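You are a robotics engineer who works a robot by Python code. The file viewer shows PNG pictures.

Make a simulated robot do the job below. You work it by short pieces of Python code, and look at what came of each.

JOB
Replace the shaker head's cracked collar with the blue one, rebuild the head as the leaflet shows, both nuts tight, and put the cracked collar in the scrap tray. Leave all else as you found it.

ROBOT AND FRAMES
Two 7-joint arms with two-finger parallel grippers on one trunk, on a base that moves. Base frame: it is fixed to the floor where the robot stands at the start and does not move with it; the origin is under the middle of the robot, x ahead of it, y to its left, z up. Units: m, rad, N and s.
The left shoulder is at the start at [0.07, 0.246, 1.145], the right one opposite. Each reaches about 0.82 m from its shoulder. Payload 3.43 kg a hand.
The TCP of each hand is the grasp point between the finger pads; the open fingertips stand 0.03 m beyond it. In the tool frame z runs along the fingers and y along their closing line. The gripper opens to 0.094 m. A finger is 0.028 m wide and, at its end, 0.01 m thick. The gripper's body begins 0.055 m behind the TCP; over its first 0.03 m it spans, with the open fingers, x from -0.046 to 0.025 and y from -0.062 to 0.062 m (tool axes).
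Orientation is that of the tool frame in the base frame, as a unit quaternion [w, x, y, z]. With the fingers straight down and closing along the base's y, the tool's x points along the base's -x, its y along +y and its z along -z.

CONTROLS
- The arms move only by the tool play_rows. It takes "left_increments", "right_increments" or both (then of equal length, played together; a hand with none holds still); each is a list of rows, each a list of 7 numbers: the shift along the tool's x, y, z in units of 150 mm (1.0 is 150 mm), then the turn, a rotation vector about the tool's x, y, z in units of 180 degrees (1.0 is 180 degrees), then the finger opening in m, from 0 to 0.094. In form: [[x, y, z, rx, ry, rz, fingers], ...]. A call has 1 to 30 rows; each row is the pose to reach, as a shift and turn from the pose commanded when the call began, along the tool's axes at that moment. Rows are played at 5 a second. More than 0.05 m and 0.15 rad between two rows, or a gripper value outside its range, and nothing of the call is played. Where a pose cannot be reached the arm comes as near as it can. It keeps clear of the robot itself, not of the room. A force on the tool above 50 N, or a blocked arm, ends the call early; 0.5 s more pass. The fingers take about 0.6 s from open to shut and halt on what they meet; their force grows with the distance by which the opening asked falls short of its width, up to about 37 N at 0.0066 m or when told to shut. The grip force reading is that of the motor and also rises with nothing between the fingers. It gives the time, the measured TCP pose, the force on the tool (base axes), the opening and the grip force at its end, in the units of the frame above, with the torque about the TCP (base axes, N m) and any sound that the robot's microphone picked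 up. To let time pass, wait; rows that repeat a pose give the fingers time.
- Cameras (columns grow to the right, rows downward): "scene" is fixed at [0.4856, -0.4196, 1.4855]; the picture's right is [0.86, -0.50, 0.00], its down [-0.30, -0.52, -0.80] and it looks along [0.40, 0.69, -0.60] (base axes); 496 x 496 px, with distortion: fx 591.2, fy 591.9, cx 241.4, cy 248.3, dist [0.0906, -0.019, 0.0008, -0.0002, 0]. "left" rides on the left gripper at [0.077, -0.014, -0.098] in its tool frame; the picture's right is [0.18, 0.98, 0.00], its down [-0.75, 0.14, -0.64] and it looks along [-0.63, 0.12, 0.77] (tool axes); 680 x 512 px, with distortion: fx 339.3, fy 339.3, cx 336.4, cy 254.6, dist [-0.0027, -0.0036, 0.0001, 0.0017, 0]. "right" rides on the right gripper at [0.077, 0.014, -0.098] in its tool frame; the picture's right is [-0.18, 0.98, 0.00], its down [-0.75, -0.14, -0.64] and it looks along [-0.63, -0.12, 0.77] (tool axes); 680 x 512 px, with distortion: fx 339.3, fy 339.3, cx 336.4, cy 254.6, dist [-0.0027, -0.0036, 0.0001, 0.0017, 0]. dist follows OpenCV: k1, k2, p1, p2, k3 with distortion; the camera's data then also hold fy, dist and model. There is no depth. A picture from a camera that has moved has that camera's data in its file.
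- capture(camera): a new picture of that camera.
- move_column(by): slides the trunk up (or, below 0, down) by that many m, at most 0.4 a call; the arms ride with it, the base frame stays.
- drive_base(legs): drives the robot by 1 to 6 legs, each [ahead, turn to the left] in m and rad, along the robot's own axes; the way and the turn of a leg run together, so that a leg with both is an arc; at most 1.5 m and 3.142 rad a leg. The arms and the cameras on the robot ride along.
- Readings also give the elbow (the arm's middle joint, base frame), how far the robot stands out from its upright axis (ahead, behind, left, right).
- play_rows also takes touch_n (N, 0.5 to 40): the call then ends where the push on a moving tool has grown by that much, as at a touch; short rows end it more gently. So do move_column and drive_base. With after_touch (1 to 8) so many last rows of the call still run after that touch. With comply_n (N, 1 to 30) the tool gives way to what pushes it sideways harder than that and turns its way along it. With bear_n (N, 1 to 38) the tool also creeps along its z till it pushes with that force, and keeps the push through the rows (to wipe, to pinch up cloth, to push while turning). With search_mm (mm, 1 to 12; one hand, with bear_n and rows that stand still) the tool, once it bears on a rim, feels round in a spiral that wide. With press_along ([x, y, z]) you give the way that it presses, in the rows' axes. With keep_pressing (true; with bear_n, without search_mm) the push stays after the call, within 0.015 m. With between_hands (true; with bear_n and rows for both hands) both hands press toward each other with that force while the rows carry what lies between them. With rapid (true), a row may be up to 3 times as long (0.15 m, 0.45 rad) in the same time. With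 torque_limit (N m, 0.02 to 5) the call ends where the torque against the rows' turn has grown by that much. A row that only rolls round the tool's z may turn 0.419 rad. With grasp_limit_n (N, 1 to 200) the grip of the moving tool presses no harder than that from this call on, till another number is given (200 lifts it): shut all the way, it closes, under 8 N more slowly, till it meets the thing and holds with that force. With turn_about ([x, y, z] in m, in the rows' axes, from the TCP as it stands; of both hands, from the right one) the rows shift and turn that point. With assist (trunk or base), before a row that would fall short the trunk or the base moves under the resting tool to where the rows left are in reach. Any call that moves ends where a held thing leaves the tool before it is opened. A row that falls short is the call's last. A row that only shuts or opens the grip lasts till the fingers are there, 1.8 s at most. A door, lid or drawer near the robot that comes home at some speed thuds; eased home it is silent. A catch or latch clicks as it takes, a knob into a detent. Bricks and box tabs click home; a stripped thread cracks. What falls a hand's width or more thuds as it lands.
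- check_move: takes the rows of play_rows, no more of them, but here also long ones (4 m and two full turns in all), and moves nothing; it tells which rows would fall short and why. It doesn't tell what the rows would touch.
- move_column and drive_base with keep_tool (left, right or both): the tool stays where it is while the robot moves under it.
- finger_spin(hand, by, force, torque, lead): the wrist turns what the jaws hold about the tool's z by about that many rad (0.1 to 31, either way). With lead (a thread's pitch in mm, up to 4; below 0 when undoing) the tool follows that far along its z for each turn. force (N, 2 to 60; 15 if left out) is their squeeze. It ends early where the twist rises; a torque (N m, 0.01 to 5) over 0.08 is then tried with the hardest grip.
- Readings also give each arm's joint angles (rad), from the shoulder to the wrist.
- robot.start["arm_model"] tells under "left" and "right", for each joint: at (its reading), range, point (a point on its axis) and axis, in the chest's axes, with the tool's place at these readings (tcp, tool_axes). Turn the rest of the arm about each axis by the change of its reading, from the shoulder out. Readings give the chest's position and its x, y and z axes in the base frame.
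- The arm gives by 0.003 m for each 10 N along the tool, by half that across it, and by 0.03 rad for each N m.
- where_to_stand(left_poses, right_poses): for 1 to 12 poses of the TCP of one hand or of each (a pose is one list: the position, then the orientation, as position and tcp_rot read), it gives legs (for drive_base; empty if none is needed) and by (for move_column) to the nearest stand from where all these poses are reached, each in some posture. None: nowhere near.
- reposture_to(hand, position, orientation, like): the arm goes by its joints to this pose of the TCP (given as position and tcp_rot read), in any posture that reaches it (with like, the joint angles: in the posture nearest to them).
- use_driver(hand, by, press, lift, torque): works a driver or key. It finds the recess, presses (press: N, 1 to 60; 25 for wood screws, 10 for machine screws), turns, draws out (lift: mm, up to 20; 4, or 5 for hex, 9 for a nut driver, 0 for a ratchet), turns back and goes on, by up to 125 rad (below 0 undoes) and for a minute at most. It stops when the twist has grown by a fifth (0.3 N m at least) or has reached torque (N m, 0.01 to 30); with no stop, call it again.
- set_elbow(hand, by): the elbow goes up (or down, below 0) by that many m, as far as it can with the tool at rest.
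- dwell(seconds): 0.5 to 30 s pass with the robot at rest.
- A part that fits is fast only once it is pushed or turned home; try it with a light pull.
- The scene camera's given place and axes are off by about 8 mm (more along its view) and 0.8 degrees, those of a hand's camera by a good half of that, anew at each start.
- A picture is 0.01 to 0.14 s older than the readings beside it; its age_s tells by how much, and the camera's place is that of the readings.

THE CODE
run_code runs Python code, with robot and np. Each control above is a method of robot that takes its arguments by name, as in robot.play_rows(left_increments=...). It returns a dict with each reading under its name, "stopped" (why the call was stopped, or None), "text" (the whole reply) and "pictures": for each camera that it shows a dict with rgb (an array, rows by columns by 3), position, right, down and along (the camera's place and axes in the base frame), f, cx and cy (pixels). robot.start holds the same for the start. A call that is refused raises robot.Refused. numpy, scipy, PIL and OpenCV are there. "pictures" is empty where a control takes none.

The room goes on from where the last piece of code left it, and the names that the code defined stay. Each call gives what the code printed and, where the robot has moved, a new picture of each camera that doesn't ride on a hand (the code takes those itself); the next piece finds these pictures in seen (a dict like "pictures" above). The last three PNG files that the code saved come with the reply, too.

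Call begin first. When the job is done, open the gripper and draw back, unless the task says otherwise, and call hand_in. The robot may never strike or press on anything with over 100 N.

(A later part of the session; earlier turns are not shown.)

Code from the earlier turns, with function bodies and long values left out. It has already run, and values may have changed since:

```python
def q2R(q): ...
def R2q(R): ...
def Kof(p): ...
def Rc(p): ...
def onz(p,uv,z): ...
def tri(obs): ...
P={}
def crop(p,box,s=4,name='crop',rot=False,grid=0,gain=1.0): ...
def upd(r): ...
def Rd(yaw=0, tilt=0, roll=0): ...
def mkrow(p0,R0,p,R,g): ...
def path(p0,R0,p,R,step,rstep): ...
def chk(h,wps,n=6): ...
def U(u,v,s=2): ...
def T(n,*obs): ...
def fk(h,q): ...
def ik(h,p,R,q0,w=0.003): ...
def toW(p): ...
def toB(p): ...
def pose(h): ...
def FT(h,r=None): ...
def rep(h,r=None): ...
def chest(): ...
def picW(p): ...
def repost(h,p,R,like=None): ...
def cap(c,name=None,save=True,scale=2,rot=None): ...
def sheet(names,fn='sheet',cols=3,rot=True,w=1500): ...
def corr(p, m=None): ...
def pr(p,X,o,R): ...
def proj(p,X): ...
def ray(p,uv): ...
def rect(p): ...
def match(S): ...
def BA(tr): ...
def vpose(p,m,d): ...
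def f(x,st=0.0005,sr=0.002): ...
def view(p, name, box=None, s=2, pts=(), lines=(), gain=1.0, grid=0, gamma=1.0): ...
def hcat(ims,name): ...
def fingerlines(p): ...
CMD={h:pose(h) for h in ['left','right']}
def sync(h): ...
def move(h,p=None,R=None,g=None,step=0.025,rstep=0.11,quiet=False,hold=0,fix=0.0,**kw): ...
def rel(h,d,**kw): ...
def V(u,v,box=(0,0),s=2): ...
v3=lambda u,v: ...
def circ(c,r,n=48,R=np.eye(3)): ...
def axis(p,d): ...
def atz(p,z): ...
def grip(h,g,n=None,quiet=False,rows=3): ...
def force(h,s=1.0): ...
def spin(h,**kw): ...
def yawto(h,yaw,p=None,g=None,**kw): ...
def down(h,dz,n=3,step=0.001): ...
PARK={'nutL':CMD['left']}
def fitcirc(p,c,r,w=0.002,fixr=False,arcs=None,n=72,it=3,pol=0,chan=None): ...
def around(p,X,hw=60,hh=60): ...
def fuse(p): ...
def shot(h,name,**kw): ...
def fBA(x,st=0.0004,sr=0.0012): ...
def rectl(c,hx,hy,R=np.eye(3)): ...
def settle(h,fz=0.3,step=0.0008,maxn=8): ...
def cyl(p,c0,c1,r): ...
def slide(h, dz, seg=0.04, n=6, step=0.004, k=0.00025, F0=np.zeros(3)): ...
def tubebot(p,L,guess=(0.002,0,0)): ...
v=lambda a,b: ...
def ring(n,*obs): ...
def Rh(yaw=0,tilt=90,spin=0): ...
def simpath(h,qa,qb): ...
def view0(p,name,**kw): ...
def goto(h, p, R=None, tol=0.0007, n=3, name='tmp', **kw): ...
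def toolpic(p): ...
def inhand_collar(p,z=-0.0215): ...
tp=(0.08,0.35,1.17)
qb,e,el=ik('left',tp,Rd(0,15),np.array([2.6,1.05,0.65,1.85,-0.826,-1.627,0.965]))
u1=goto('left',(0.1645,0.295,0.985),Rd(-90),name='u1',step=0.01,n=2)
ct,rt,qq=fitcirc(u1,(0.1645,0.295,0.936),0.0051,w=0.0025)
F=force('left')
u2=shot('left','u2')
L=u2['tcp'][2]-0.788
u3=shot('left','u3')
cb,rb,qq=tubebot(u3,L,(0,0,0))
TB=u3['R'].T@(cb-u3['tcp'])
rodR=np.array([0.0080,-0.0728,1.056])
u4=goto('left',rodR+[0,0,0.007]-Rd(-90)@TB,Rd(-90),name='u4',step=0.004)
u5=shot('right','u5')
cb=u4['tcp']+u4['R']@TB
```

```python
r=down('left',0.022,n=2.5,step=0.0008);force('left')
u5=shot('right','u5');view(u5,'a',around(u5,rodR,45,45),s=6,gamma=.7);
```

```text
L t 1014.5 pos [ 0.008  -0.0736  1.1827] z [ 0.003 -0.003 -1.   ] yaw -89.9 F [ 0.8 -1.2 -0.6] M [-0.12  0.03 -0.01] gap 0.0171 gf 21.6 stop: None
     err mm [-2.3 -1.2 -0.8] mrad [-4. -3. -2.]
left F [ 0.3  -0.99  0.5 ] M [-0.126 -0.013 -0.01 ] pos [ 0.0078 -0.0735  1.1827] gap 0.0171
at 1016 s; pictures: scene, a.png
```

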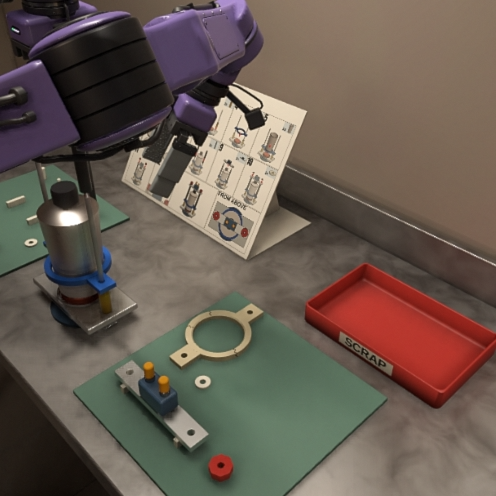

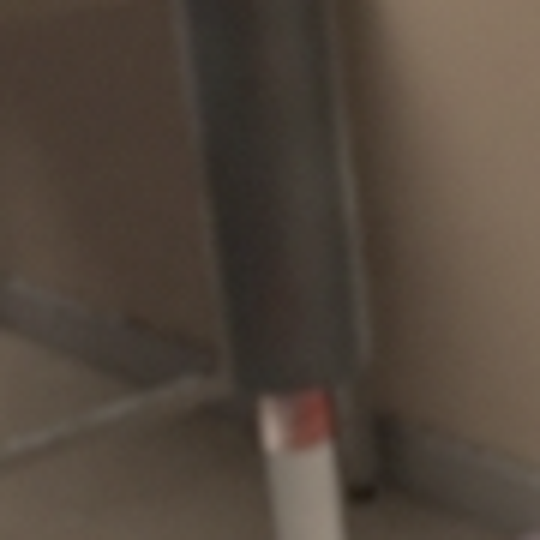

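```python
move('right',(0.1,-0.26,1.1),Rd(120,25),quiet=True)
rel('left',(0,-0.0007,0),quiet=True)
ok=slide('left',-0.153,seg=0.02,n=4,step=0.003);print(ok)
if ok: r=down('left',0.018,n=3,step=0.0008);force('left')
```

```text
[ 0.0079 -0.0739  1.1623] [-0.  -0.2 -0.3] [ 0.03 -0.01 -0.02]
   [ 0.0083 -0.0727  1.1419] [-0.3  0.3  0.1] [ 0.   -0.03  0.  ]
   [ 0.0072 -0.0719  1.1238] [ 0.8 -0.9 -0.6] [-0.13  0.04  0.  ]
   [ 0.0079 -0.0744  1.103 ] [-2.5 -0.4 -0.2] [-0.08  0.09  0.01]
   [ 0.0086 -0.0731  1.0849] [-0.1 -2.3  1. ] [-0.1   0.01  0.  ]
   [ 0.0082 -0.073   1.0619] [-0.3  0.3  0.4] [ 0.03 -0.02 -0.01]
   [ 0.0078 -0.0733  1.0432] [-0.3 -0.5  0.5] [ 0.02 -0.    0.  ]
   [ 0.0081 -0.0732  1.0303] [-0.6 -1.9 -0.4] [-0.01 -0.04 -0.01]
True
L t 1041.2 pos [ 0.0078 -0.0733  1.0163] z [ 0.004  0.001 -1.   ] yaw -89.9 F [-0.5 -0.2  0.8] M [-0.   -0.02  0.01] gap 0.0171 gf 22.3 stop: stopped in row 21 (left hand): the force on the tool changed by as much as was asked; the commanded pose now lies on the row's line, as far along as the tool got
   > stopped in row 21 (left hand): the force on the tool changed by as much as was asked; the commanded pose now lies on the row's line, as far along as the tool got
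     err mm [-1.8  0.5  3.8] mrad [-0. -5. -2.]
left F [ 0.28 -0.57  1.  ] M [ 0.049 -0.011  0.04 ] pos [ 0.0077 -0.0733  1.0163] gap 0.0171
at 1042 s; pictures: scene
```

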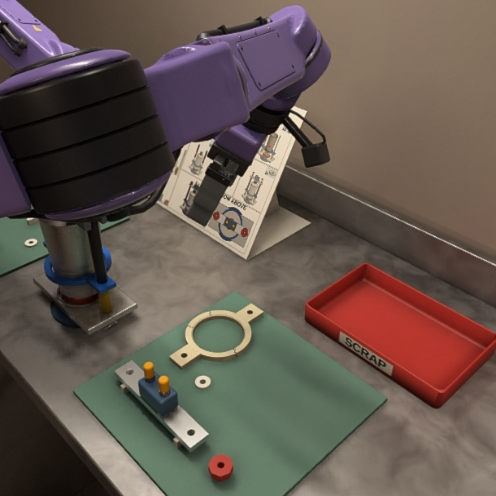

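```python
grip('left',0.035,quiet=True);rel('left',(0,0,0.11),quiet=True,step=0.01)
move('left',(0.09,0.1,1.14),Rd(-90),quiet=True);move('left',(0.165,0.225,1.06),quiet=True)
u1=goto('left',(0.1655,0.225,0.985),Rd(-90),name='u1',step=0.01,n=2)
ct,rt,qq=fitcirc(u1,(0.1655,0.225,0.936),0.0051,w=0.0025);print(ct,rt,qq,ct-atz(u1,0.936))
assert qq>0.8 and np.linalg.norm(ct-atz(u1,0.936))<0.004
rel('left',np.r_[(ct-atz(u1,0.936))[:2],0.928-u1['tcp'][2]],touch_n=4,step=0.005,hold=1)
grip('left',0.0,25);F=force('left');u2=shot('left','u2');L=u2['tcp'][2]-0.7885;print(L)
rel('left',np.r_[np.clip(F[:2]*0.00025,-.001,.001),0],quiet=True)
ok=slide('left',0.08,seg=0.04)
u3=shot('left','u3');cb,rb,qq=tubebot(u3,L,(0,0,0));TB=u3['R'].T@(cb-u3['tcp']);print(cb,qq,'in tool',TB)
view(u3,'a',around(u3,cb,50,60),s=5,lines=[circ(cb,.009)],gamma=.7);
```

```text
at [0.1649 0.2259 0.9858] z [-0.002 -0.004 -1.   ] yaw -89.92
[0.1645 0.2254 0.936 ] 0.0051683776865306605 0.9861111111111112 [-0.0004 -0.0003  0.    ]
L t 1057.5 pos [0.1633 0.2236 0.9256] z [-0.002 -0.001 -1.   ] yaw -89.9 F [ 0.4  0.2 -0.1] M [ 0.03 -0.01  0.  ] gap 0.0351 gf 0.0 stop: None
     err mm [-1.  -1.4 -1.2] mrad [-1.  2.  2.]
L t 1058.8 pos [0.1631 0.2237 0.9255] z [-0.    -0.003 -1.   ] yaw -89.9 F [ 1.1 -0.1 -0.2] M [-0.07 -0.08  0.  ] gap 0.0172 gf 20.9 stop: None
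left F [ 1.44 -0.42  0.9 ] M [-0.057 -0.121  0.02 ] pos [0.1632 0.2238 0.9255] gap 0.0172
0.1377740411779539
   [0.1642 0.2261 0.9671] [ 0.2 -0.1 -0.2] [-0.   -0.02 -0.01]
   [0.1644 0.2242 1.0069] [-0.5  0.1  0.7] [-0.03  0.02  0.  ]
[0.1656 0.2255 0.8693] 0.8571428571428571 in tool [0.0014 0.0002 0.1378]
at 1067 s; pictures: scene, a.png
```

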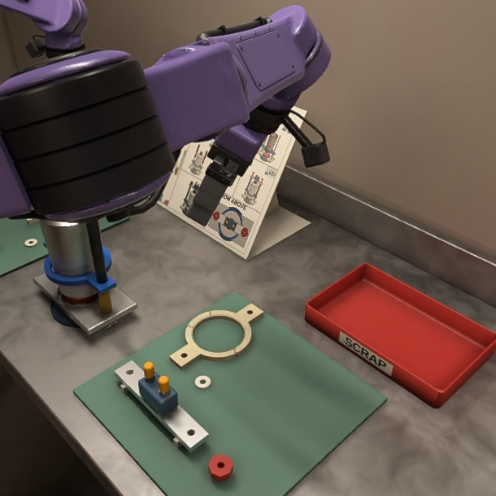

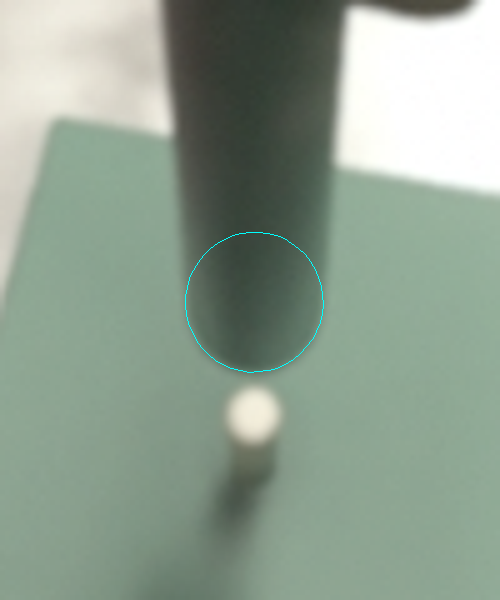

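```python
rodL=np.array([0.0070,0.0712,1.056])
move('left',(0.15,0.22,1.15),quiet=True);move('left',(0.06,0.13,1.22),quiet=True);move('left',(0.007,0.07,1.215),Rd(-90),quiet=True)
u4=goto('left',rodL+[0,0,0.007]-Rd(-90)@TB,Rd(-90),name='u4',step=0.004)
move('right',(0.12,-0.12,1.11),Rd(135,30),quiet=True);move('right',(0.11,-0.005,1.085),Rd(140,33))
u5=shot('right','u5');cb=u4['tcp']+u4['R']@TB;print(cb)
hcat([view(u4,None,around(u4,cb,35,45),s=8,lines=[circ(cb,.009),circ(rodL,.003),[rodL,rodL-[0,0,.05]]],gamma=.7),view(u5,None,around(u5,rodL,45,45),s=8,lines=[circ(cb,.009),circ(rodL,.003),[rodL+[0,0,.04],rodL-[0,0,.04]]],gamma=.7)],'a');
```

```text
at [0.0069 0.0711 1.2004] z [-0.    -0.002 -1.   ] yaw -89.86
R t 1080.2 pos [ 0.1088 -0.0023  1.0842] z [-0.421  0.347 -0.838] yaw 140.2 F [ 0.2 -0.4  0.2] M [0.   0.01 0.02] gap 0.0935 gf 0.0 stop: None
     err mm [-1.2  2.7 -0.8] mrad [-1.  3.  4.]
[0.007  0.0723 1.0626]
at 1081 s; pictures: scene, a.png
```

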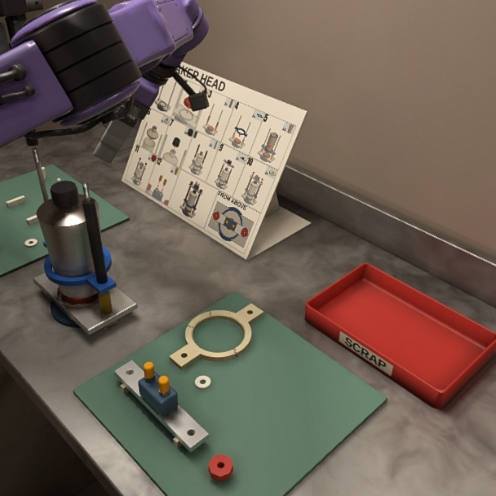

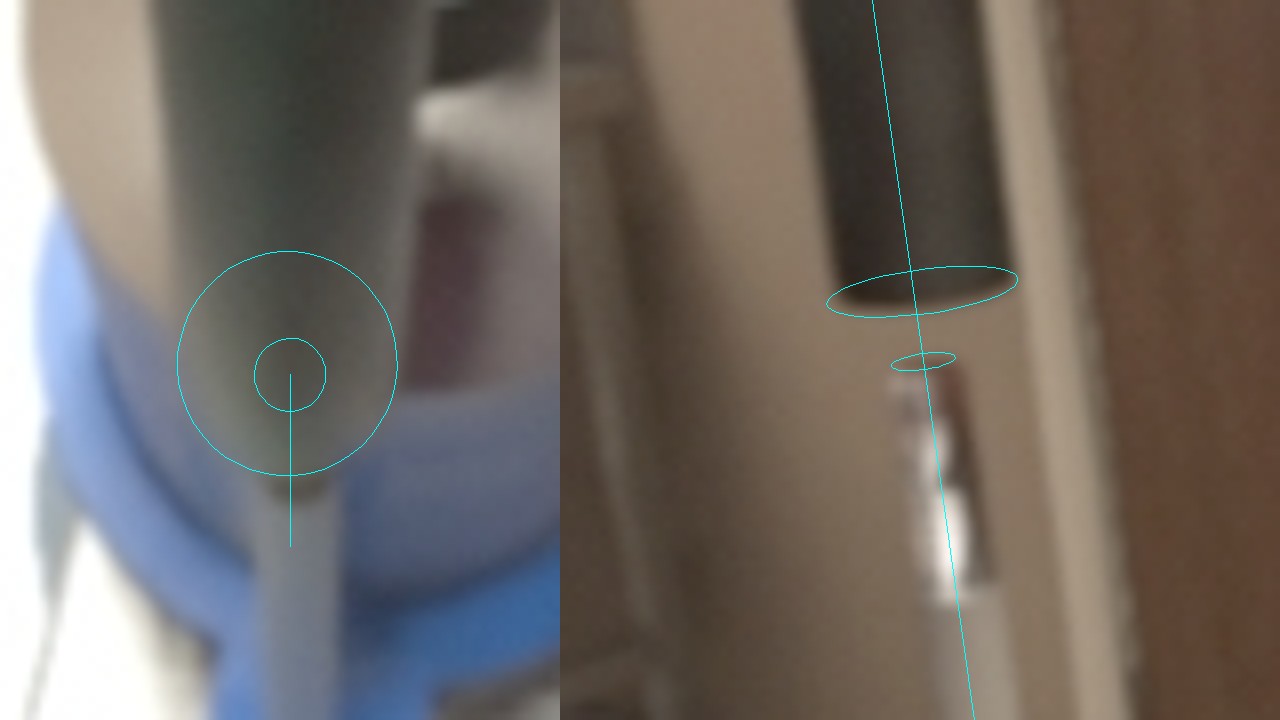

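```python
rel('left',(-0.0008,-0.0007,0),quiet=True,hold=1)
r=down('left',0.022,n=2.5,step=0.0008);F=force('left')
if not r['stopped']:
    move('right',(0.12,-0.14,1.12),Rd(135,30),quiet=True);move('right',(0.06,-0.26,1.1),Rd(100,15),quiet=True)
    ok=slide('left',-0.153,seg=0.02,n=4,step=0.003);print(ok)
    if ok: r=down('left',0.018,n=3,step=0.0008);force('left')
```

```text
L t 1087.3 pos [0.006  0.068  1.1787] z [-0.    -0.003 -1.   ] yaw -89.9 F [ 0.3  0.3 -0.9] M [ 0.02 -0.02  0.01] gap 0.0172 gf 21.4 stop: None
     err mm [ 1.1 -1.1  0.2] mrad [-3.  0.  2.]
left F [ 0.35 -0.28 -0.6 ] M [-0.016 -0.027 -0.01 ] pos [0.006  0.068  1.1786] gap 0.0172
L t 1093.4 pos [0.0056 0.0685 1.171 ] z [-0.    -0.003 -1.   ] yaw -89.9 F [ 1.6 -0.1  0. ] M [ 0.06 -0.09 -0.01] gap 0.0172 gf 21.2 stop: stopped in row 5 (left hand): the force on the tool changed by as much as was asked; the commanded pose now lies on the row's line, as far along as the tool got
   > stopped in row 5 (left hand): the force on the tool changed by as much as was asked; the commanded pose now lies on the row's line, as far along as the tool got
     err mm [ 0.7 -0.6 12.5] mrad [-3.  0.  2.]
False
at 1093 s; pictures: scene
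```

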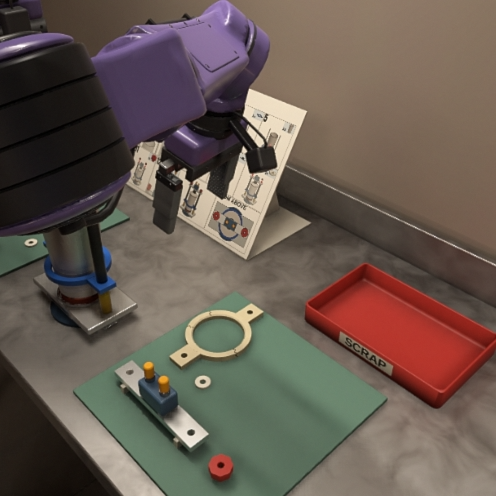

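```python
rel('left',(0.0009,0.0009,0.002),quiet=True,hold=2);force('left')
r=down('left',0.010,n=3,step=0.0008)
if not r['stopped']:
    ok=slide('left',-0.138,seg=0.02,n=4,step=0.003);print(ok)
    if ok: r=down('left',0.018,n=3,step=0.0008);force('left')
```

```text
left F [ 0.43  1.03 -0.9 ] M [0.024 0.015 0.   ] pos [0.007  0.0691 1.1731] gap 0.0172
L t 1098.1 pos [0.0066 0.0701 1.1636] z [-0.    -0.003 -1.   ] yaw -89.9 F [-0.4  0.5 -0.7] M [0.04 0.   0.02] gap 0.0172 gf 21.3 stop: None
     err mm [0.1 0.7 0.6] mrad [0. 0. 0.]
   [0.0059 0.0687 1.1424] [ 0.4  0.2 -1.1] [ 0.02 -0.01  0.05]
   [0.0063 0.0704 1.1236] [ 1.2 -0.4 -0.4] [-0.07 -0.06  0.02]
   [0.0065 0.071  1.1036] [-0.4 -0.1 -1. ] [-0.02  0.02  0.01]
   [0.0061 0.0697 1.0835] [ 3.1 -1.8  0. ] [-0.03 -0.1  -0.02]
   [0.0076 0.0699 1.0633] [ 0.4 -0.6 -0.2] [-0.04 -0.02 -0.03]
   [0.0072 0.0695 1.0415] [ 0.4 -0.4 -0.6] [ 0.01 -0.02 -0.01]
   [0.0062 0.0702 1.0237] [1.3 1.1 0.3] [ 0.07 -0.02  0.01]
True
L t 1118.0 pos [0.0068 0.0702 1.0145] z [-0.    -0.003 -1.   ] yaw -89.9 F [ 0.5  0.1 -0.3] M [0.01 0.02 0.  ] gap 0.0172 gf 21.6 stop: stopped in row 18 (left hand): the force on the tool changed by as much as was asked; the commanded pose now lies on the row's line, as far along as the tool got
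   > stopped in row 18 (left hand): the force on the tool changed by as much as was asked; the commanded pose now lies on the row's line, as far along as the tool got
     err mm [-0.5  1.2  7.5] mrad [0. 0. 0.]
left F [-0.72 -0.97 -0.7 ] M [-0.003  0.031 -0.01 ] pos [0.0073 0.0705 1.0145] gap 0.0172
at 1119 s; pictures: scene
```

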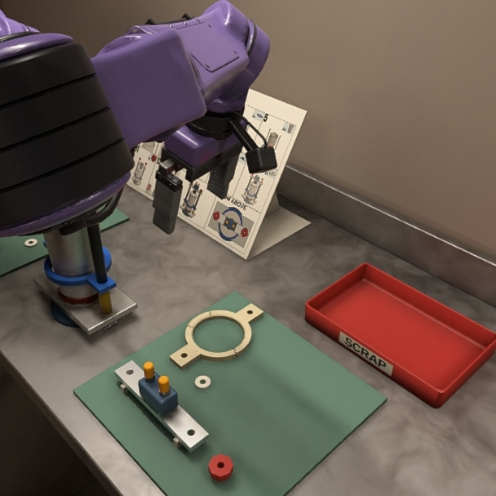

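```python
grip('left',0.035,quiet=True);rel('left',(0,0,0.11),quiet=True,step=0.01)
move('left',(0.02,0.22,1.14),Rd(-90,20),g=0.094,quiet=True)
pb=P['bar_park'];print(pb['tcp'],PARK['bar'][0])
move('right',(-0.03,-0.28,1.0),Rd(90),g=0.05,quiet=True);move('right',(-0.041,-0.2835,0.92),Rd(90),quiet=True)
b5=goto('right',(-0.041,-0.2835,0.90),Rd(90),name='b5',step=0.01)
hn,rh,qq=fitcirc(b5,(-0.041,-0.3555,0.812),0.0051,w=0.003);print(hn,rh,qq)
view(b5,'a',(220,150,460,512),s=2.5,lines=[circ(hn,rh),rectl((-0.041,-0.2835,0.812),.015,.089)],gamma=.8);
```

```text
[-0.0398 -0.2823  0.8473] [-0.0398 -0.2823  0.8482]
  at [-0.0399 -0.2833  0.8992] z [ 0.003  0.001 -1.   ] yaw 89.83
[-0.04   -0.3536  0.812 ] 0.005135113818195142 0.8611111111111112
at 1133 s; pictures: scene, a.png
```

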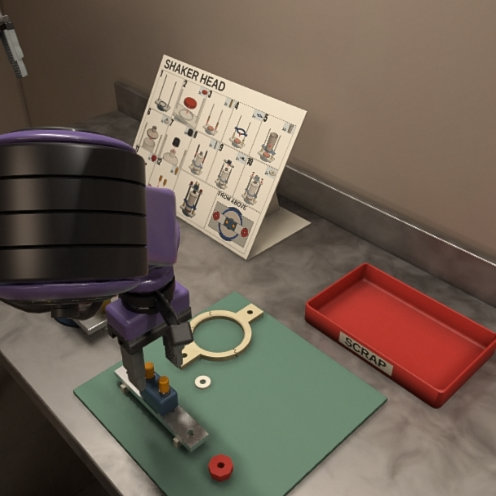

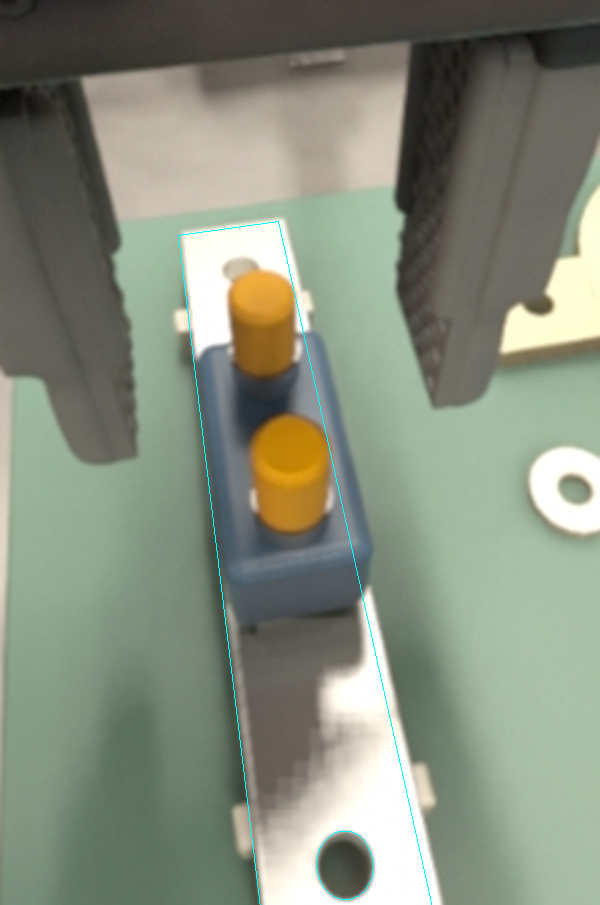

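```python
move('right',CMD['right'][0]+[0,0.001,-0.045],touch_n=4,step=0.005,quiet=True)
goto('right',(-0.040,-0.2822,0.8472),Rd(90),step=0.003,touch_n=4,n=2)
grip('right',0.0,200,rows=5);force('right')
rel('right',(0,0,0.04),step=0.004);force('right')
b6=shot('right','bar_up2')
def inhand_bar(p):
    q=toolpic(p);hn,rh,qq=fitcirc(q,(-0.0715,0,-0.035),0.0051,w=0.002);print(hn,rh,qq);return hn,q
ims=[]
for n in ['bar_up','bar_up2']:
    hn,q=inhand_bar(P[n]);ims.append(view(q,None,(240,150,440,512),s=2.5,lines=[circ(hn,.0051),rectl((0,0,-0.035),.089,.015)],gamma=.8))
hcat(ims,'a');
```

```text
at [-0.0402 -0.2821  0.8454] z [-0.    -0.003 -1.   ] yaw 90.23
R t 1140.8 pos [-0.0409 -0.2821  0.8473] z [-0.003  0.    -1.   ] yaw 90.1 F [-1.3  0.4  0.3] M [ 0.04 -0.02  0.04] gap 0.0295 gf 36.7 stop: None
right F [-0.45  0.3   1.9 ] M [-0.318 -0.002 -0.02 ] pos [-0.0407 -0.2821  0.8472] gap 0.0295
R t 1144.4 pos [-0.0412 -0.2804  0.8851] z [-0.004 -0.001 -1.   ] yaw 90.1 F [-0.2  0.  -2.4] M [ 0.01 -0.   -0.01] gap 0.0295 gf 37.0 stop: None
     err mm [-0.2  6.1 -1.3] mrad [-2.  6.  5.]
right F [-0.05  0.22 -1.8 ] M [-0.013  0.034  0.01 ] pos [-0.041  -0.2804  0.8852] gap 0.0295
[-0.0713  0.0002 -0.035 ] 0.005277359840566565 1.0
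[-0.0719  0.0003 -0.035 ] 0.005310723764891485 1.0
at 1146 s; pictures: scene, a.png
```

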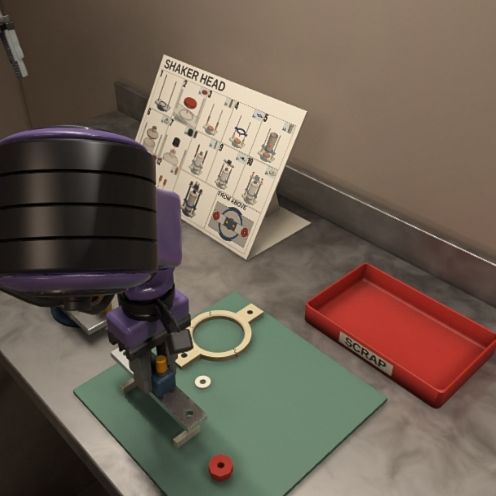

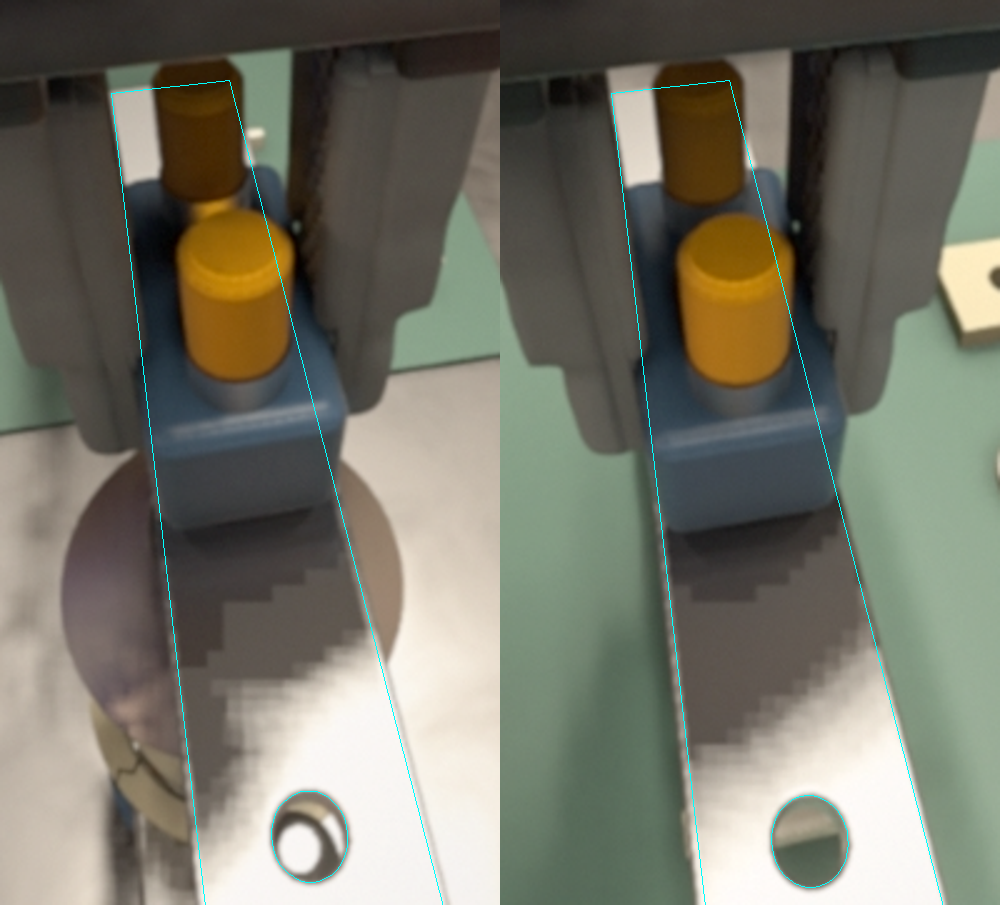

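```python
sync('right')
move('right',(-0.03,-0.27,1.14),Rd(90),quiet=True);move('right',(0.0077,-0.001,1.14),Rd(90.5),quiet=True)
b7=goto('right',(0.0077,-0.0009,1.106),Rd(90.5),name='b7',step=0.004,touch_n=3)
move('left',(0.012,0.15,1.095),Rd(-90,40),quiet=True);b8=shot('left','b8')
hN=b7['tcp']+b7['R']@np.array([0.0719,0.0003,0.035]);hF=b7['tcp']+b7['R']@np.array([-0.0721,0.0,0.035])
rt,rr,qq=fitcirc(b7,rodR,0.003,w=0.0015,fixr=True);print('hole',hN,'rod',rt,qq,hF)
hcat([view(b7,None,around(b7,hN,35,35),s=9,lines=[circ(hN,.0051),circ(hN-[0,0,.01],.0051),circ(rt,.003)]),view(b8,None,around(b8,rodL,45,45),s=8,lines=[circ(hF,.0051),circ(rodL,.003),[rodL+[0,0,.03],rodL-[0,0,.03]]],gamma=.7)],'a');
```

```text
at [ 0.0072 -0.0015  1.1061] z [-0.001  0.002 -1.   ] yaw 90.6
hole [ 0.0076 -0.0733  1.0709] rod [ 0.0081 -0.0727  1.056 ] 1.0 [0.0064 0.0707 1.0713]
at 1158 s; pictures: scene, a.png
```

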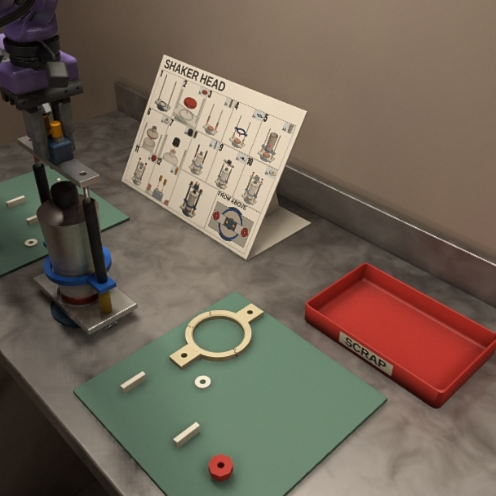

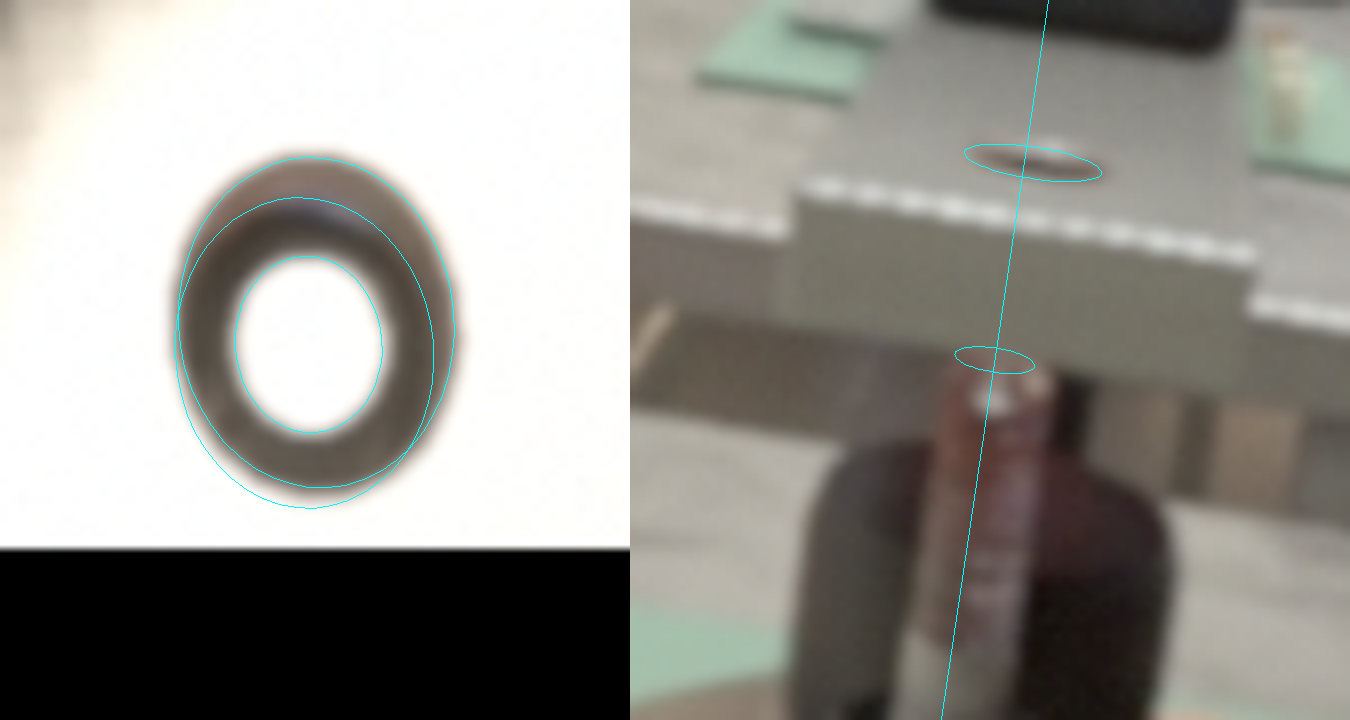

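```python
rel('right',(0.0006,0.0006,0),quiet=True,hold=1)
r=down('right',0.020,n=3,step=0.0008);print(FT('right'))
if not r['stopped']: r=down('right',0.022,n=3.5,step=0.0008);F=force('right')
```

```text
R t 1164.4 pos [ 0.005  -0.0003  1.0869] z [-0.003  0.003 -1.   ] yaw 90.7 F [ 0.4 -0.5 -2.6] M [0.04 0.   0.02] gap 0.0295 gf 36.6 stop: None
     err mm [-0.6 -2.3  3.4] mrad [6. 5. 0.]
(array([ 0.4024, -0.498 , -2.6   ]), array([0.0412, 0.0012, 0.02  ]))
R t 1169.7 pos [0.0069 0.0005 1.0705] z [-0.003  0.    -1.   ] yaw 90.5 F [-0.1  0.  -2. ] M [-0.07  0.02 -0.02] gap 0.0295 gf 36.6 stop: stopped in row 24 (right hand): the force on the tool changed by as much as was asked; the commanded pose now lies on the row's line, as far along as the tool got
   > stopped in row 24 (right hand): the force on the tool changed by as much as was asked; the commanded pose now lies on the row's line, as far along as the tool got
     err mm [ 1.3 -1.5  9. ] mrad [ 3.  5. -3.]
right F [ 0.41 -0.91 -3.2 ] M [-0.086  0.029  0.01 ] pos [0.0069 0.0006 1.0705] gap 0.0295
at 1171 s; pictures: scene
```

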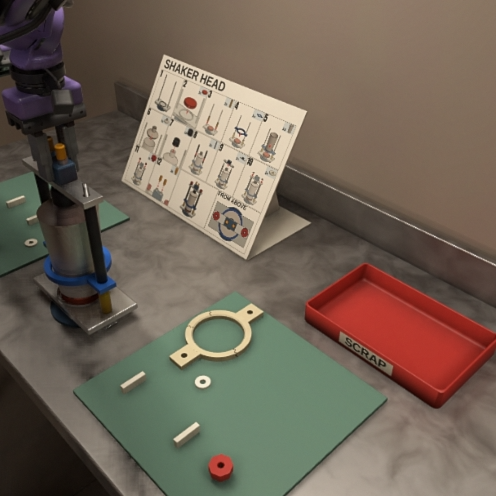

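```python
rel('right',(0.0003,-0.0008,0),quiet=True,hold=1)
settle('right',fz=-0.8,step=0.0005,maxn=5)
grip('right',0.05,quiet=True);b9=shot('right','b9')
rel('right',(0,0,0.08),quiet=True,step=0.01);move('right',(0.02,-0.2,1.15),Rd(45),quiet=True)
move('left',(0.012,0.14,1.085),Rd(-90,45),quiet=True);b8=shot('left','b8')
hcat([view(b9,None,(240,150,440,512),s=2,gamma=.8),view(P['b2'],None,around(P['b2'],(0.007,0.05,1.04),55,90),s=4,gamma=.7),view(b8,None,around(b8,(0.007,0.05,1.04),55,90),s=4,gamma=.7,lines=[rectl((0.0075,-0.001,1.035),.015,.089)])],'a');
```

```text
z 1.0703 [-0.9  0.3 -0.3] [-0.12  0.02 -0.01]
at 1180 s; pictures: scene, a.png
```

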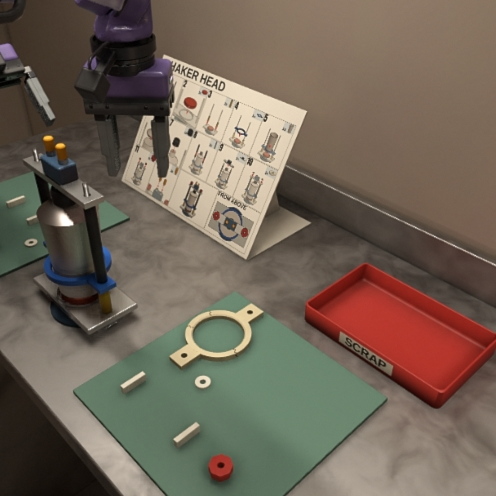

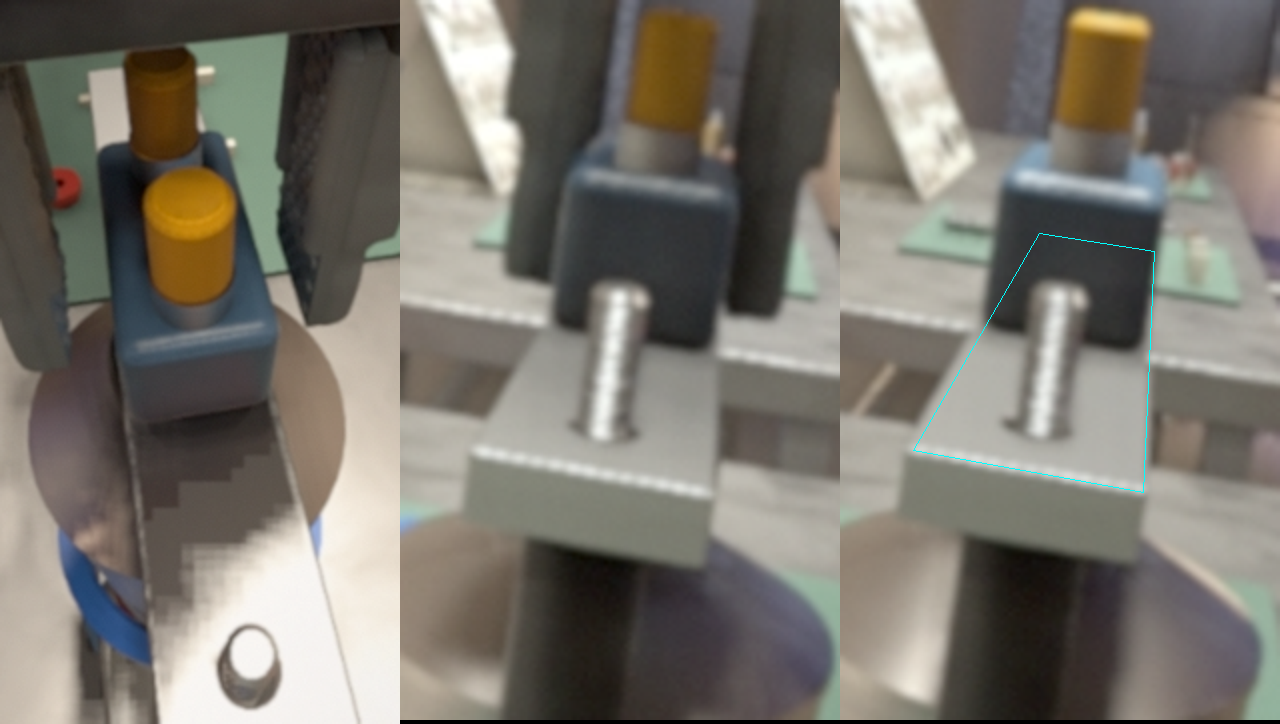

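```python
move('left',(0.02,0.22,1.1),Rd(-45,10),g=0.034,quiet=True);move('left',(0.02,0.2205,0.95),Rd(0),quiet=True);move('left',(0.02,0.2205,0.85),Rd(0),quiet=True)
def pickwasher(h,xy):
    w=goto(h,(xy[0],xy[1],0.832),Rd(0),name='pw',step=0.005,n=2)
    cw,rw,qq=fitcirc(w,(xy[0],xy[1],0.792),0.005,w=0.003);d=cw-atz(w,0.792);print(cw,rw,qq,d)
    im=view(w,None,around(w,cw,50,50),s=5,lines=[circ(cw,rw),circ(cw,.012)],gamma=.7)
    assert qq>0.6 and np.linalg.norm(d)<0.004
    rel(h,d+[0,0,-0.006],quiet=True,step=0.003)
    down(h,0.016,n=2.5,step=0.0007)
    grip(h,0.0,22);rel(h,(0,0,0.03),quiet=True,step=0.005)
    w=shot(h,'pw2');q=toolpic(w);hc,rh,qq=fitcirc(q,(0,0,-0.0262),0.012,w=0.002,arcs=[(-50,50)],fixr=True);hc2,rh2,qq2=fitcirc(q,(0,0,-0.0262),0.005,w=0.002);print(hc,qq,hc2,rh2,qq2)
    hcat([im,view(q,None,around(q,hc,50,50),s=6,lines=[circ(hc,.012),circ(hc,.005)],gamma=.6)],'a');return hc
hc=pickwasher('left',(0.0196,0.2204))
```

```text
at [0.0197 0.2198 0.8322] z [-0.002  0.    -1.   ] yaw 0.19
[0.0184 0.2193 0.792 ] 0.004588964257212783 0.9444444444444444 [-0.0012 -0.0004  0.    ]
L t 1193.4 pos [0.02   0.2197 0.8185] z [-0.002  0.    -1.   ] yaw 0.2 F [-0.4  0.2  0.3] M [-0.02  0.01 -0.02] gap 0.0337 gf 0.0 stop: stopped in row 13 (left hand): the force on the tool changed by as much as was asked; the commanded pose now lies on the row's line, as far along as the tool got
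   > stopped in row 13 (left hand): the force on the tool changed by as much as was asked; the commanded pose now lies on the row's line, as far along as the tool got
     err mm [ 0.7  1.4 10.2] mrad [ 1.  9. -5.]
L t 1194.5 pos [0.0186 0.2203 0.8184] z [-0.002  0.    -1.   ] yaw 0.2 F [-0.7 -0.1 -0.7] M [0.03 0.01 0.01] gap 0.0231 gf 20.7 stop: None
[-0.0011 -0.0002 -0.0262] 0.9047619047619048 [ 0.0014  0.0001 -0.0262] 0.0033305190733666514 0.6111111111111112
at 1197 s; pictures: scene, a.png
```

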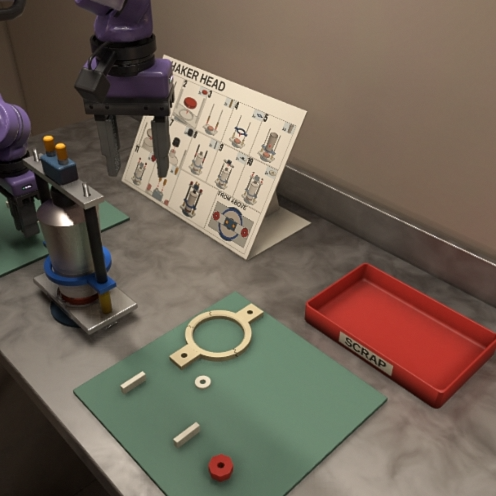

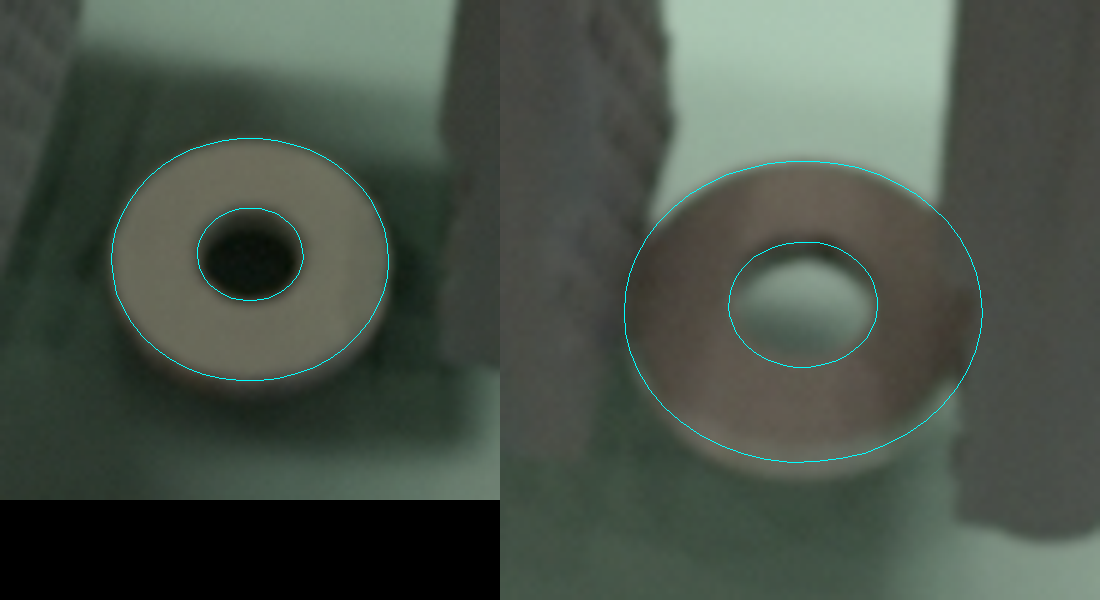

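```python
move('left',(0.02,0.22,1.12),Rd(0),quiet=True);move('left',(0.0076,0.071,1.13),Rd(0),quiet=True)
WH=np.array([0.0008,-0.0002,0.0262])
v1=goto('left',(0.0076,0.071,1.112),Rd(0),name='v1',step=0.005)
rt,rr,qq=fitcirc(v1,rodL,0.003,w=0.0015,fixr=True);wc=v1['tcp']+v1['R']@WH;print(rt,qq,rt-wc)
view(v1,'a',around(v1,rt,45,60),s=6,lines=[circ(rt,.003),circ(wc,.0048)],gamma=.7);
```

```text
at [0.0083 0.0705 1.1136] z [ 0.003  0.004 -1.   ] yaw -0.16
[0.0064 0.0712 1.056 ] 0.6111111111111112 [-0.0012  0.0008 -0.0314]
at 1206 s; pictures: scene, a.png
```

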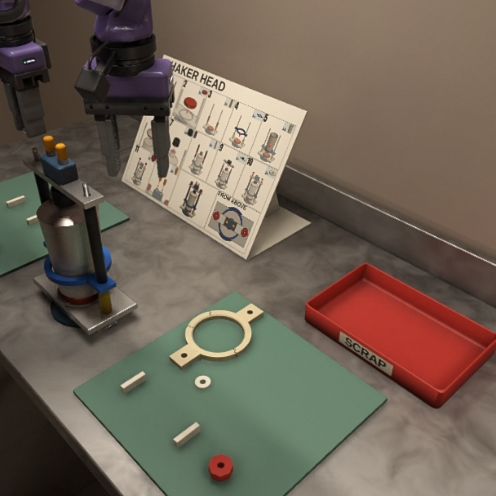

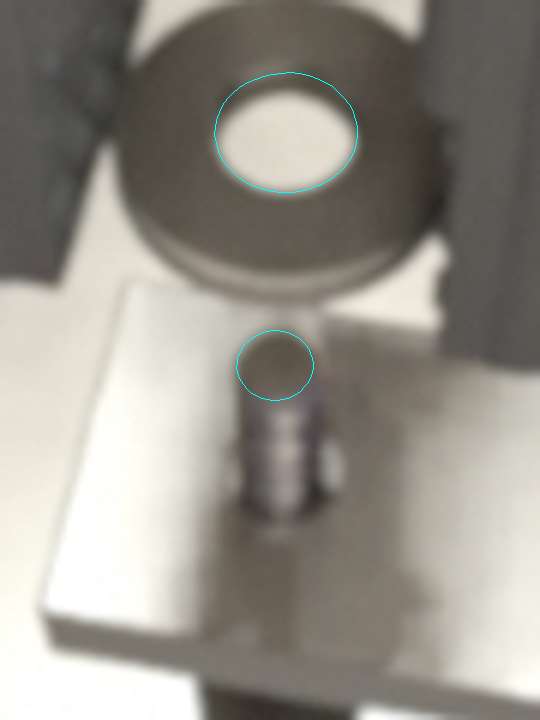

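```python
rel('left',(-0.001,0.0004,1.0885-v1['tcp'][2]),step=0.002,touch_n=2,hold=1)
v2=shot('left','v2');wc=v2['tcp']+v2['R']@WH;print(wc)
view(v2,'a',around(v2,wc,45,45),s=8,lines=[circ([wc[0],wc[1],1.056],.003),circ(wc,.0048)],gamma=.7);
```

```text
L t 1209.5 pos [0.0095 0.0726 1.0876] z [-0.    -0.002 -1.   ] yaw -0.1 F [-0.1  0.6  0.2] M [-0.03 -0.01 -0.04] gap 0.0231 gf 20.8 stop: None
     err mm [-1.8  1.8  0.3] mrad [-3. -6. -5.]
[0.0081 0.0727 1.0614]
at 1210 s; pictures: scene, a.png
```

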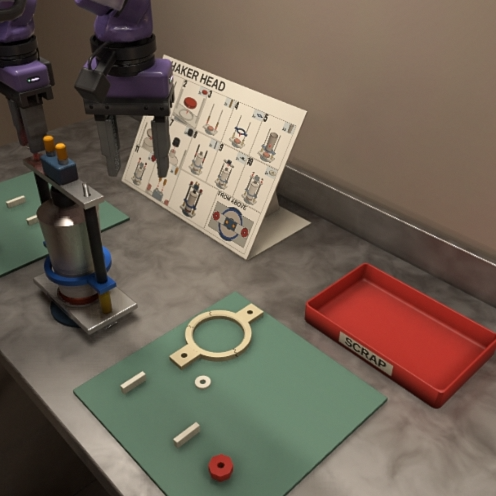

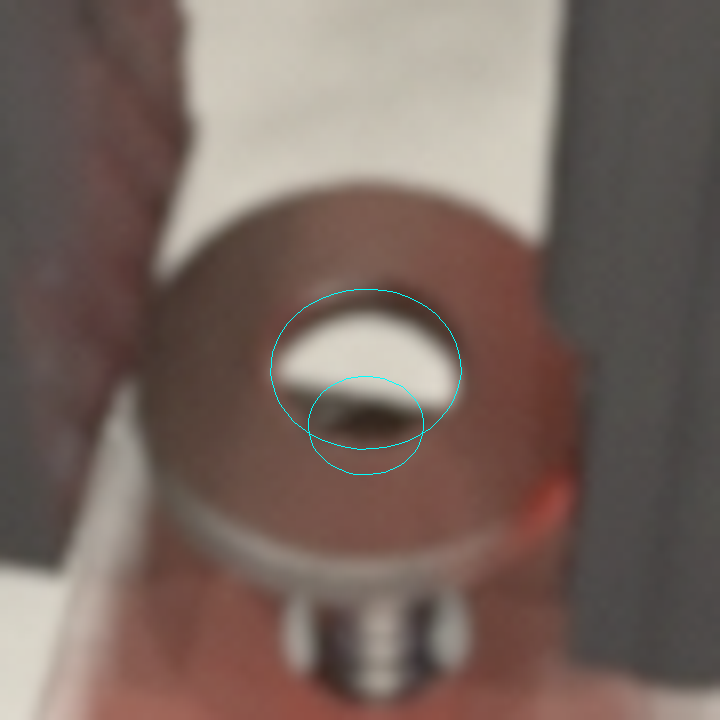

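```python
rel('left',(-0.0015,-0.0009,0),quiet=True,hold=2)
v2=shot('left','v2');wc=v2['tcp']+v2['R']@WH;print(wc);im=view(v2,None,around(v2,wc,40,40),s=7,lines=[circ([wc[0],wc[1],1.056],.003),circ(wc,.0048)],gamma=.7)
r=down('left',0.012,n=2,step=0.0006)
v3=shot('left','v3');hcat([im,view(v3,None,around(v2,wc,40,40),s=7,gamma=.7)],'a');
```

```text
[0.005  0.0707 1.0619]
L t 1213.5 pos [0.0083 0.0708 1.085 ] z [-0.    -0.002 -1.   ] yaw -0.1 F [0.2 0.3 0. ] M [0.05 0.03 0.01] gap 0.0231 gf 20.9 stop: stopped in row 9 (left hand): the force on the tool changed by as much as was asked; the commanded pose now lies on the row's line, as far along as the tool got
   > stopped in row 9 (left hand): the force on the tool changed by as much as was asked; the commanded pose now lies on the row's line, as far along as the tool got
     err mm [-1.6  0.8  9.7] mrad [-3. -6. -5.]
at 1214 s; pictures: scene, a.png
```

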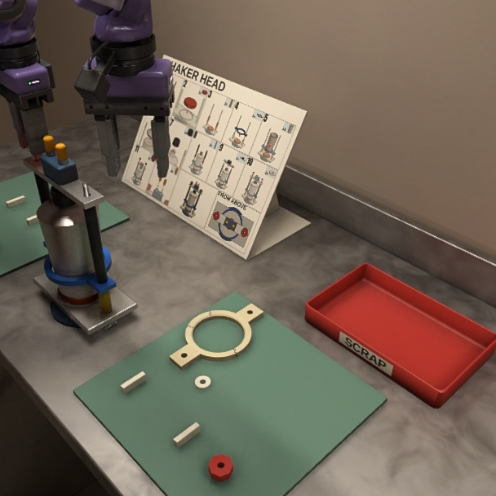

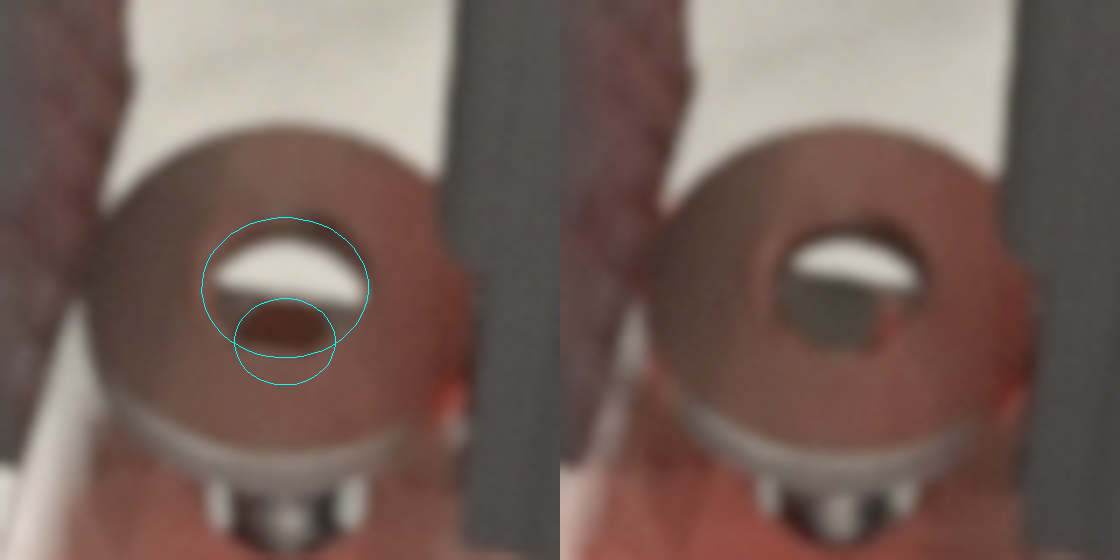

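```python
rel('left',(0,0.0007,0.0005),quiet=True,hold=2)
r=down('left',0.010,n=2.5,step=0.0006)
v3=shot('left','v3');view(v3,'a',around(v2,wc,40,40),s=7,gamma=.7);
```

```text
L t 1218.5 pos [0.0076 0.0711 1.0748] z [-0.    -0.002 -1.   ] yaw -0.1 F [-0.4  0.2  0. ] M [0.01 0.04 0.  ] gap 0.0231 gf 20.5 stop: None
     err mm [-0.6 -0.4 -0.7] mrad [0. 0. 0.]
at 1219 s; pictures: scene, a.png
```

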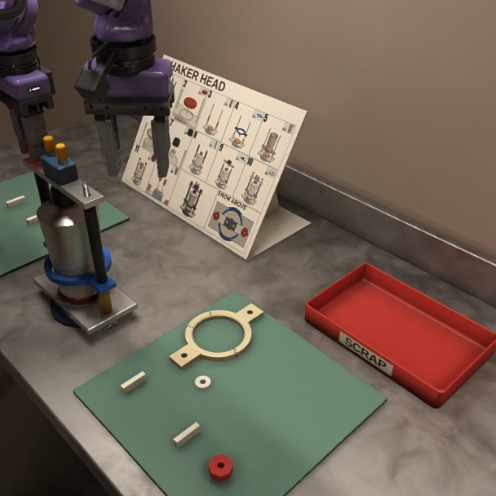

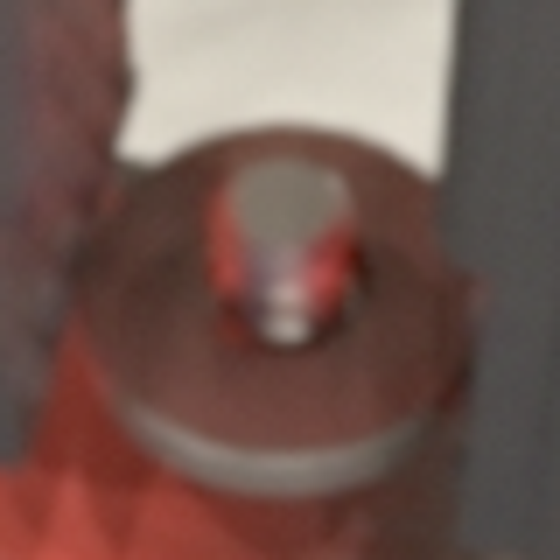

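```python
r=down('left',0.014,n=2.5,step=0.0007)
assert pose('left')[0][2]<1.068
grip('left',0.032,200,quiet=True);rel('left',(0,0,0.03),quiet=True,step=0.005);v4=shot('left','v4');view(v4,'b',around(v4,(0.007,0.071,1.04),50,50),s=5,gamma=.7)
rel('left',(0,0,0.04),quiet=True);move('left',(0.0,0.24,1.14),Rd(0),quiet=True)
move('right',(0.04,-0.284,1.0),Rd(0),g=0.034,quiet=True);move('right',(0.04,-0.284,0.85),Rd(0),quiet=True)
hc=pickwasher('right',(0.0395,-0.284))
```

```text
L t 1223.2 pos [0.0081 0.0705 1.0653] z [-0.    -0.002 -1.   ] yaw -0.1 F [ 0.7 -0.2  0.1] M [ 0.04 -0.02  0.02] gap 0.0231 gf 20.3 stop: stopped in row 19 (left hand): the force on the tool changed by as much as was asked; the commanded pose now lies on the row's line, as far along as the tool got
   > stopped in row 19 (left hand): the force on the tool changed by as much as was asked; the commanded pose now lies on the row's line, as far along as the tool got
     err mm [-0.2 -1.   3.8] mrad [0. 0. 0.]
  at [ 0.0387 -0.283   0.8318] z [ 0.002 -0.001 -1.   ] yaw -0.06
[ 0.0382 -0.285   0.792 ] 0.00448156581130401 0.8888888888888888 [-0.0006 -0.0019  0.    ]
R t 1242.2 pos [ 0.0378 -0.2852  0.8173] z [ 0.  0. -1.] yaw -0.1 F [-0.8 -0.8  0.2] M [ 0.03 -0.02 -0.01] gap 0.0336 gf 0.5 stop: stopped in row 15 (right hand): the force on the tool changed by as much as was asked; the commanded pose now lies on the row's line, as far along as the tool got
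   > stopped in row 15 (right hand): the force on the tool changed by as much as was asked; the commanded pose now lies on the row's line, as far along as the tool got
     err mm [2.5 0.8 7.9] mrad [-0.  0. -2.]
R t 1243.3 pos [ 0.038  -0.2851  0.8173] z [ 0.  0. -1.] yaw -0.1 F [-0.1 -0.8  0.3] M [0.01 0.03 0.01] gap 0.023 gf 20.5 stop: None
[-0.0001  0.0001 -0.0262] 0.9523809523809523 [-0.0008  0.0002 -0.0262] 0.0037622437122862484 0.6944444444444444
at 1246 s; pictures: scene, b.png, a.png
```

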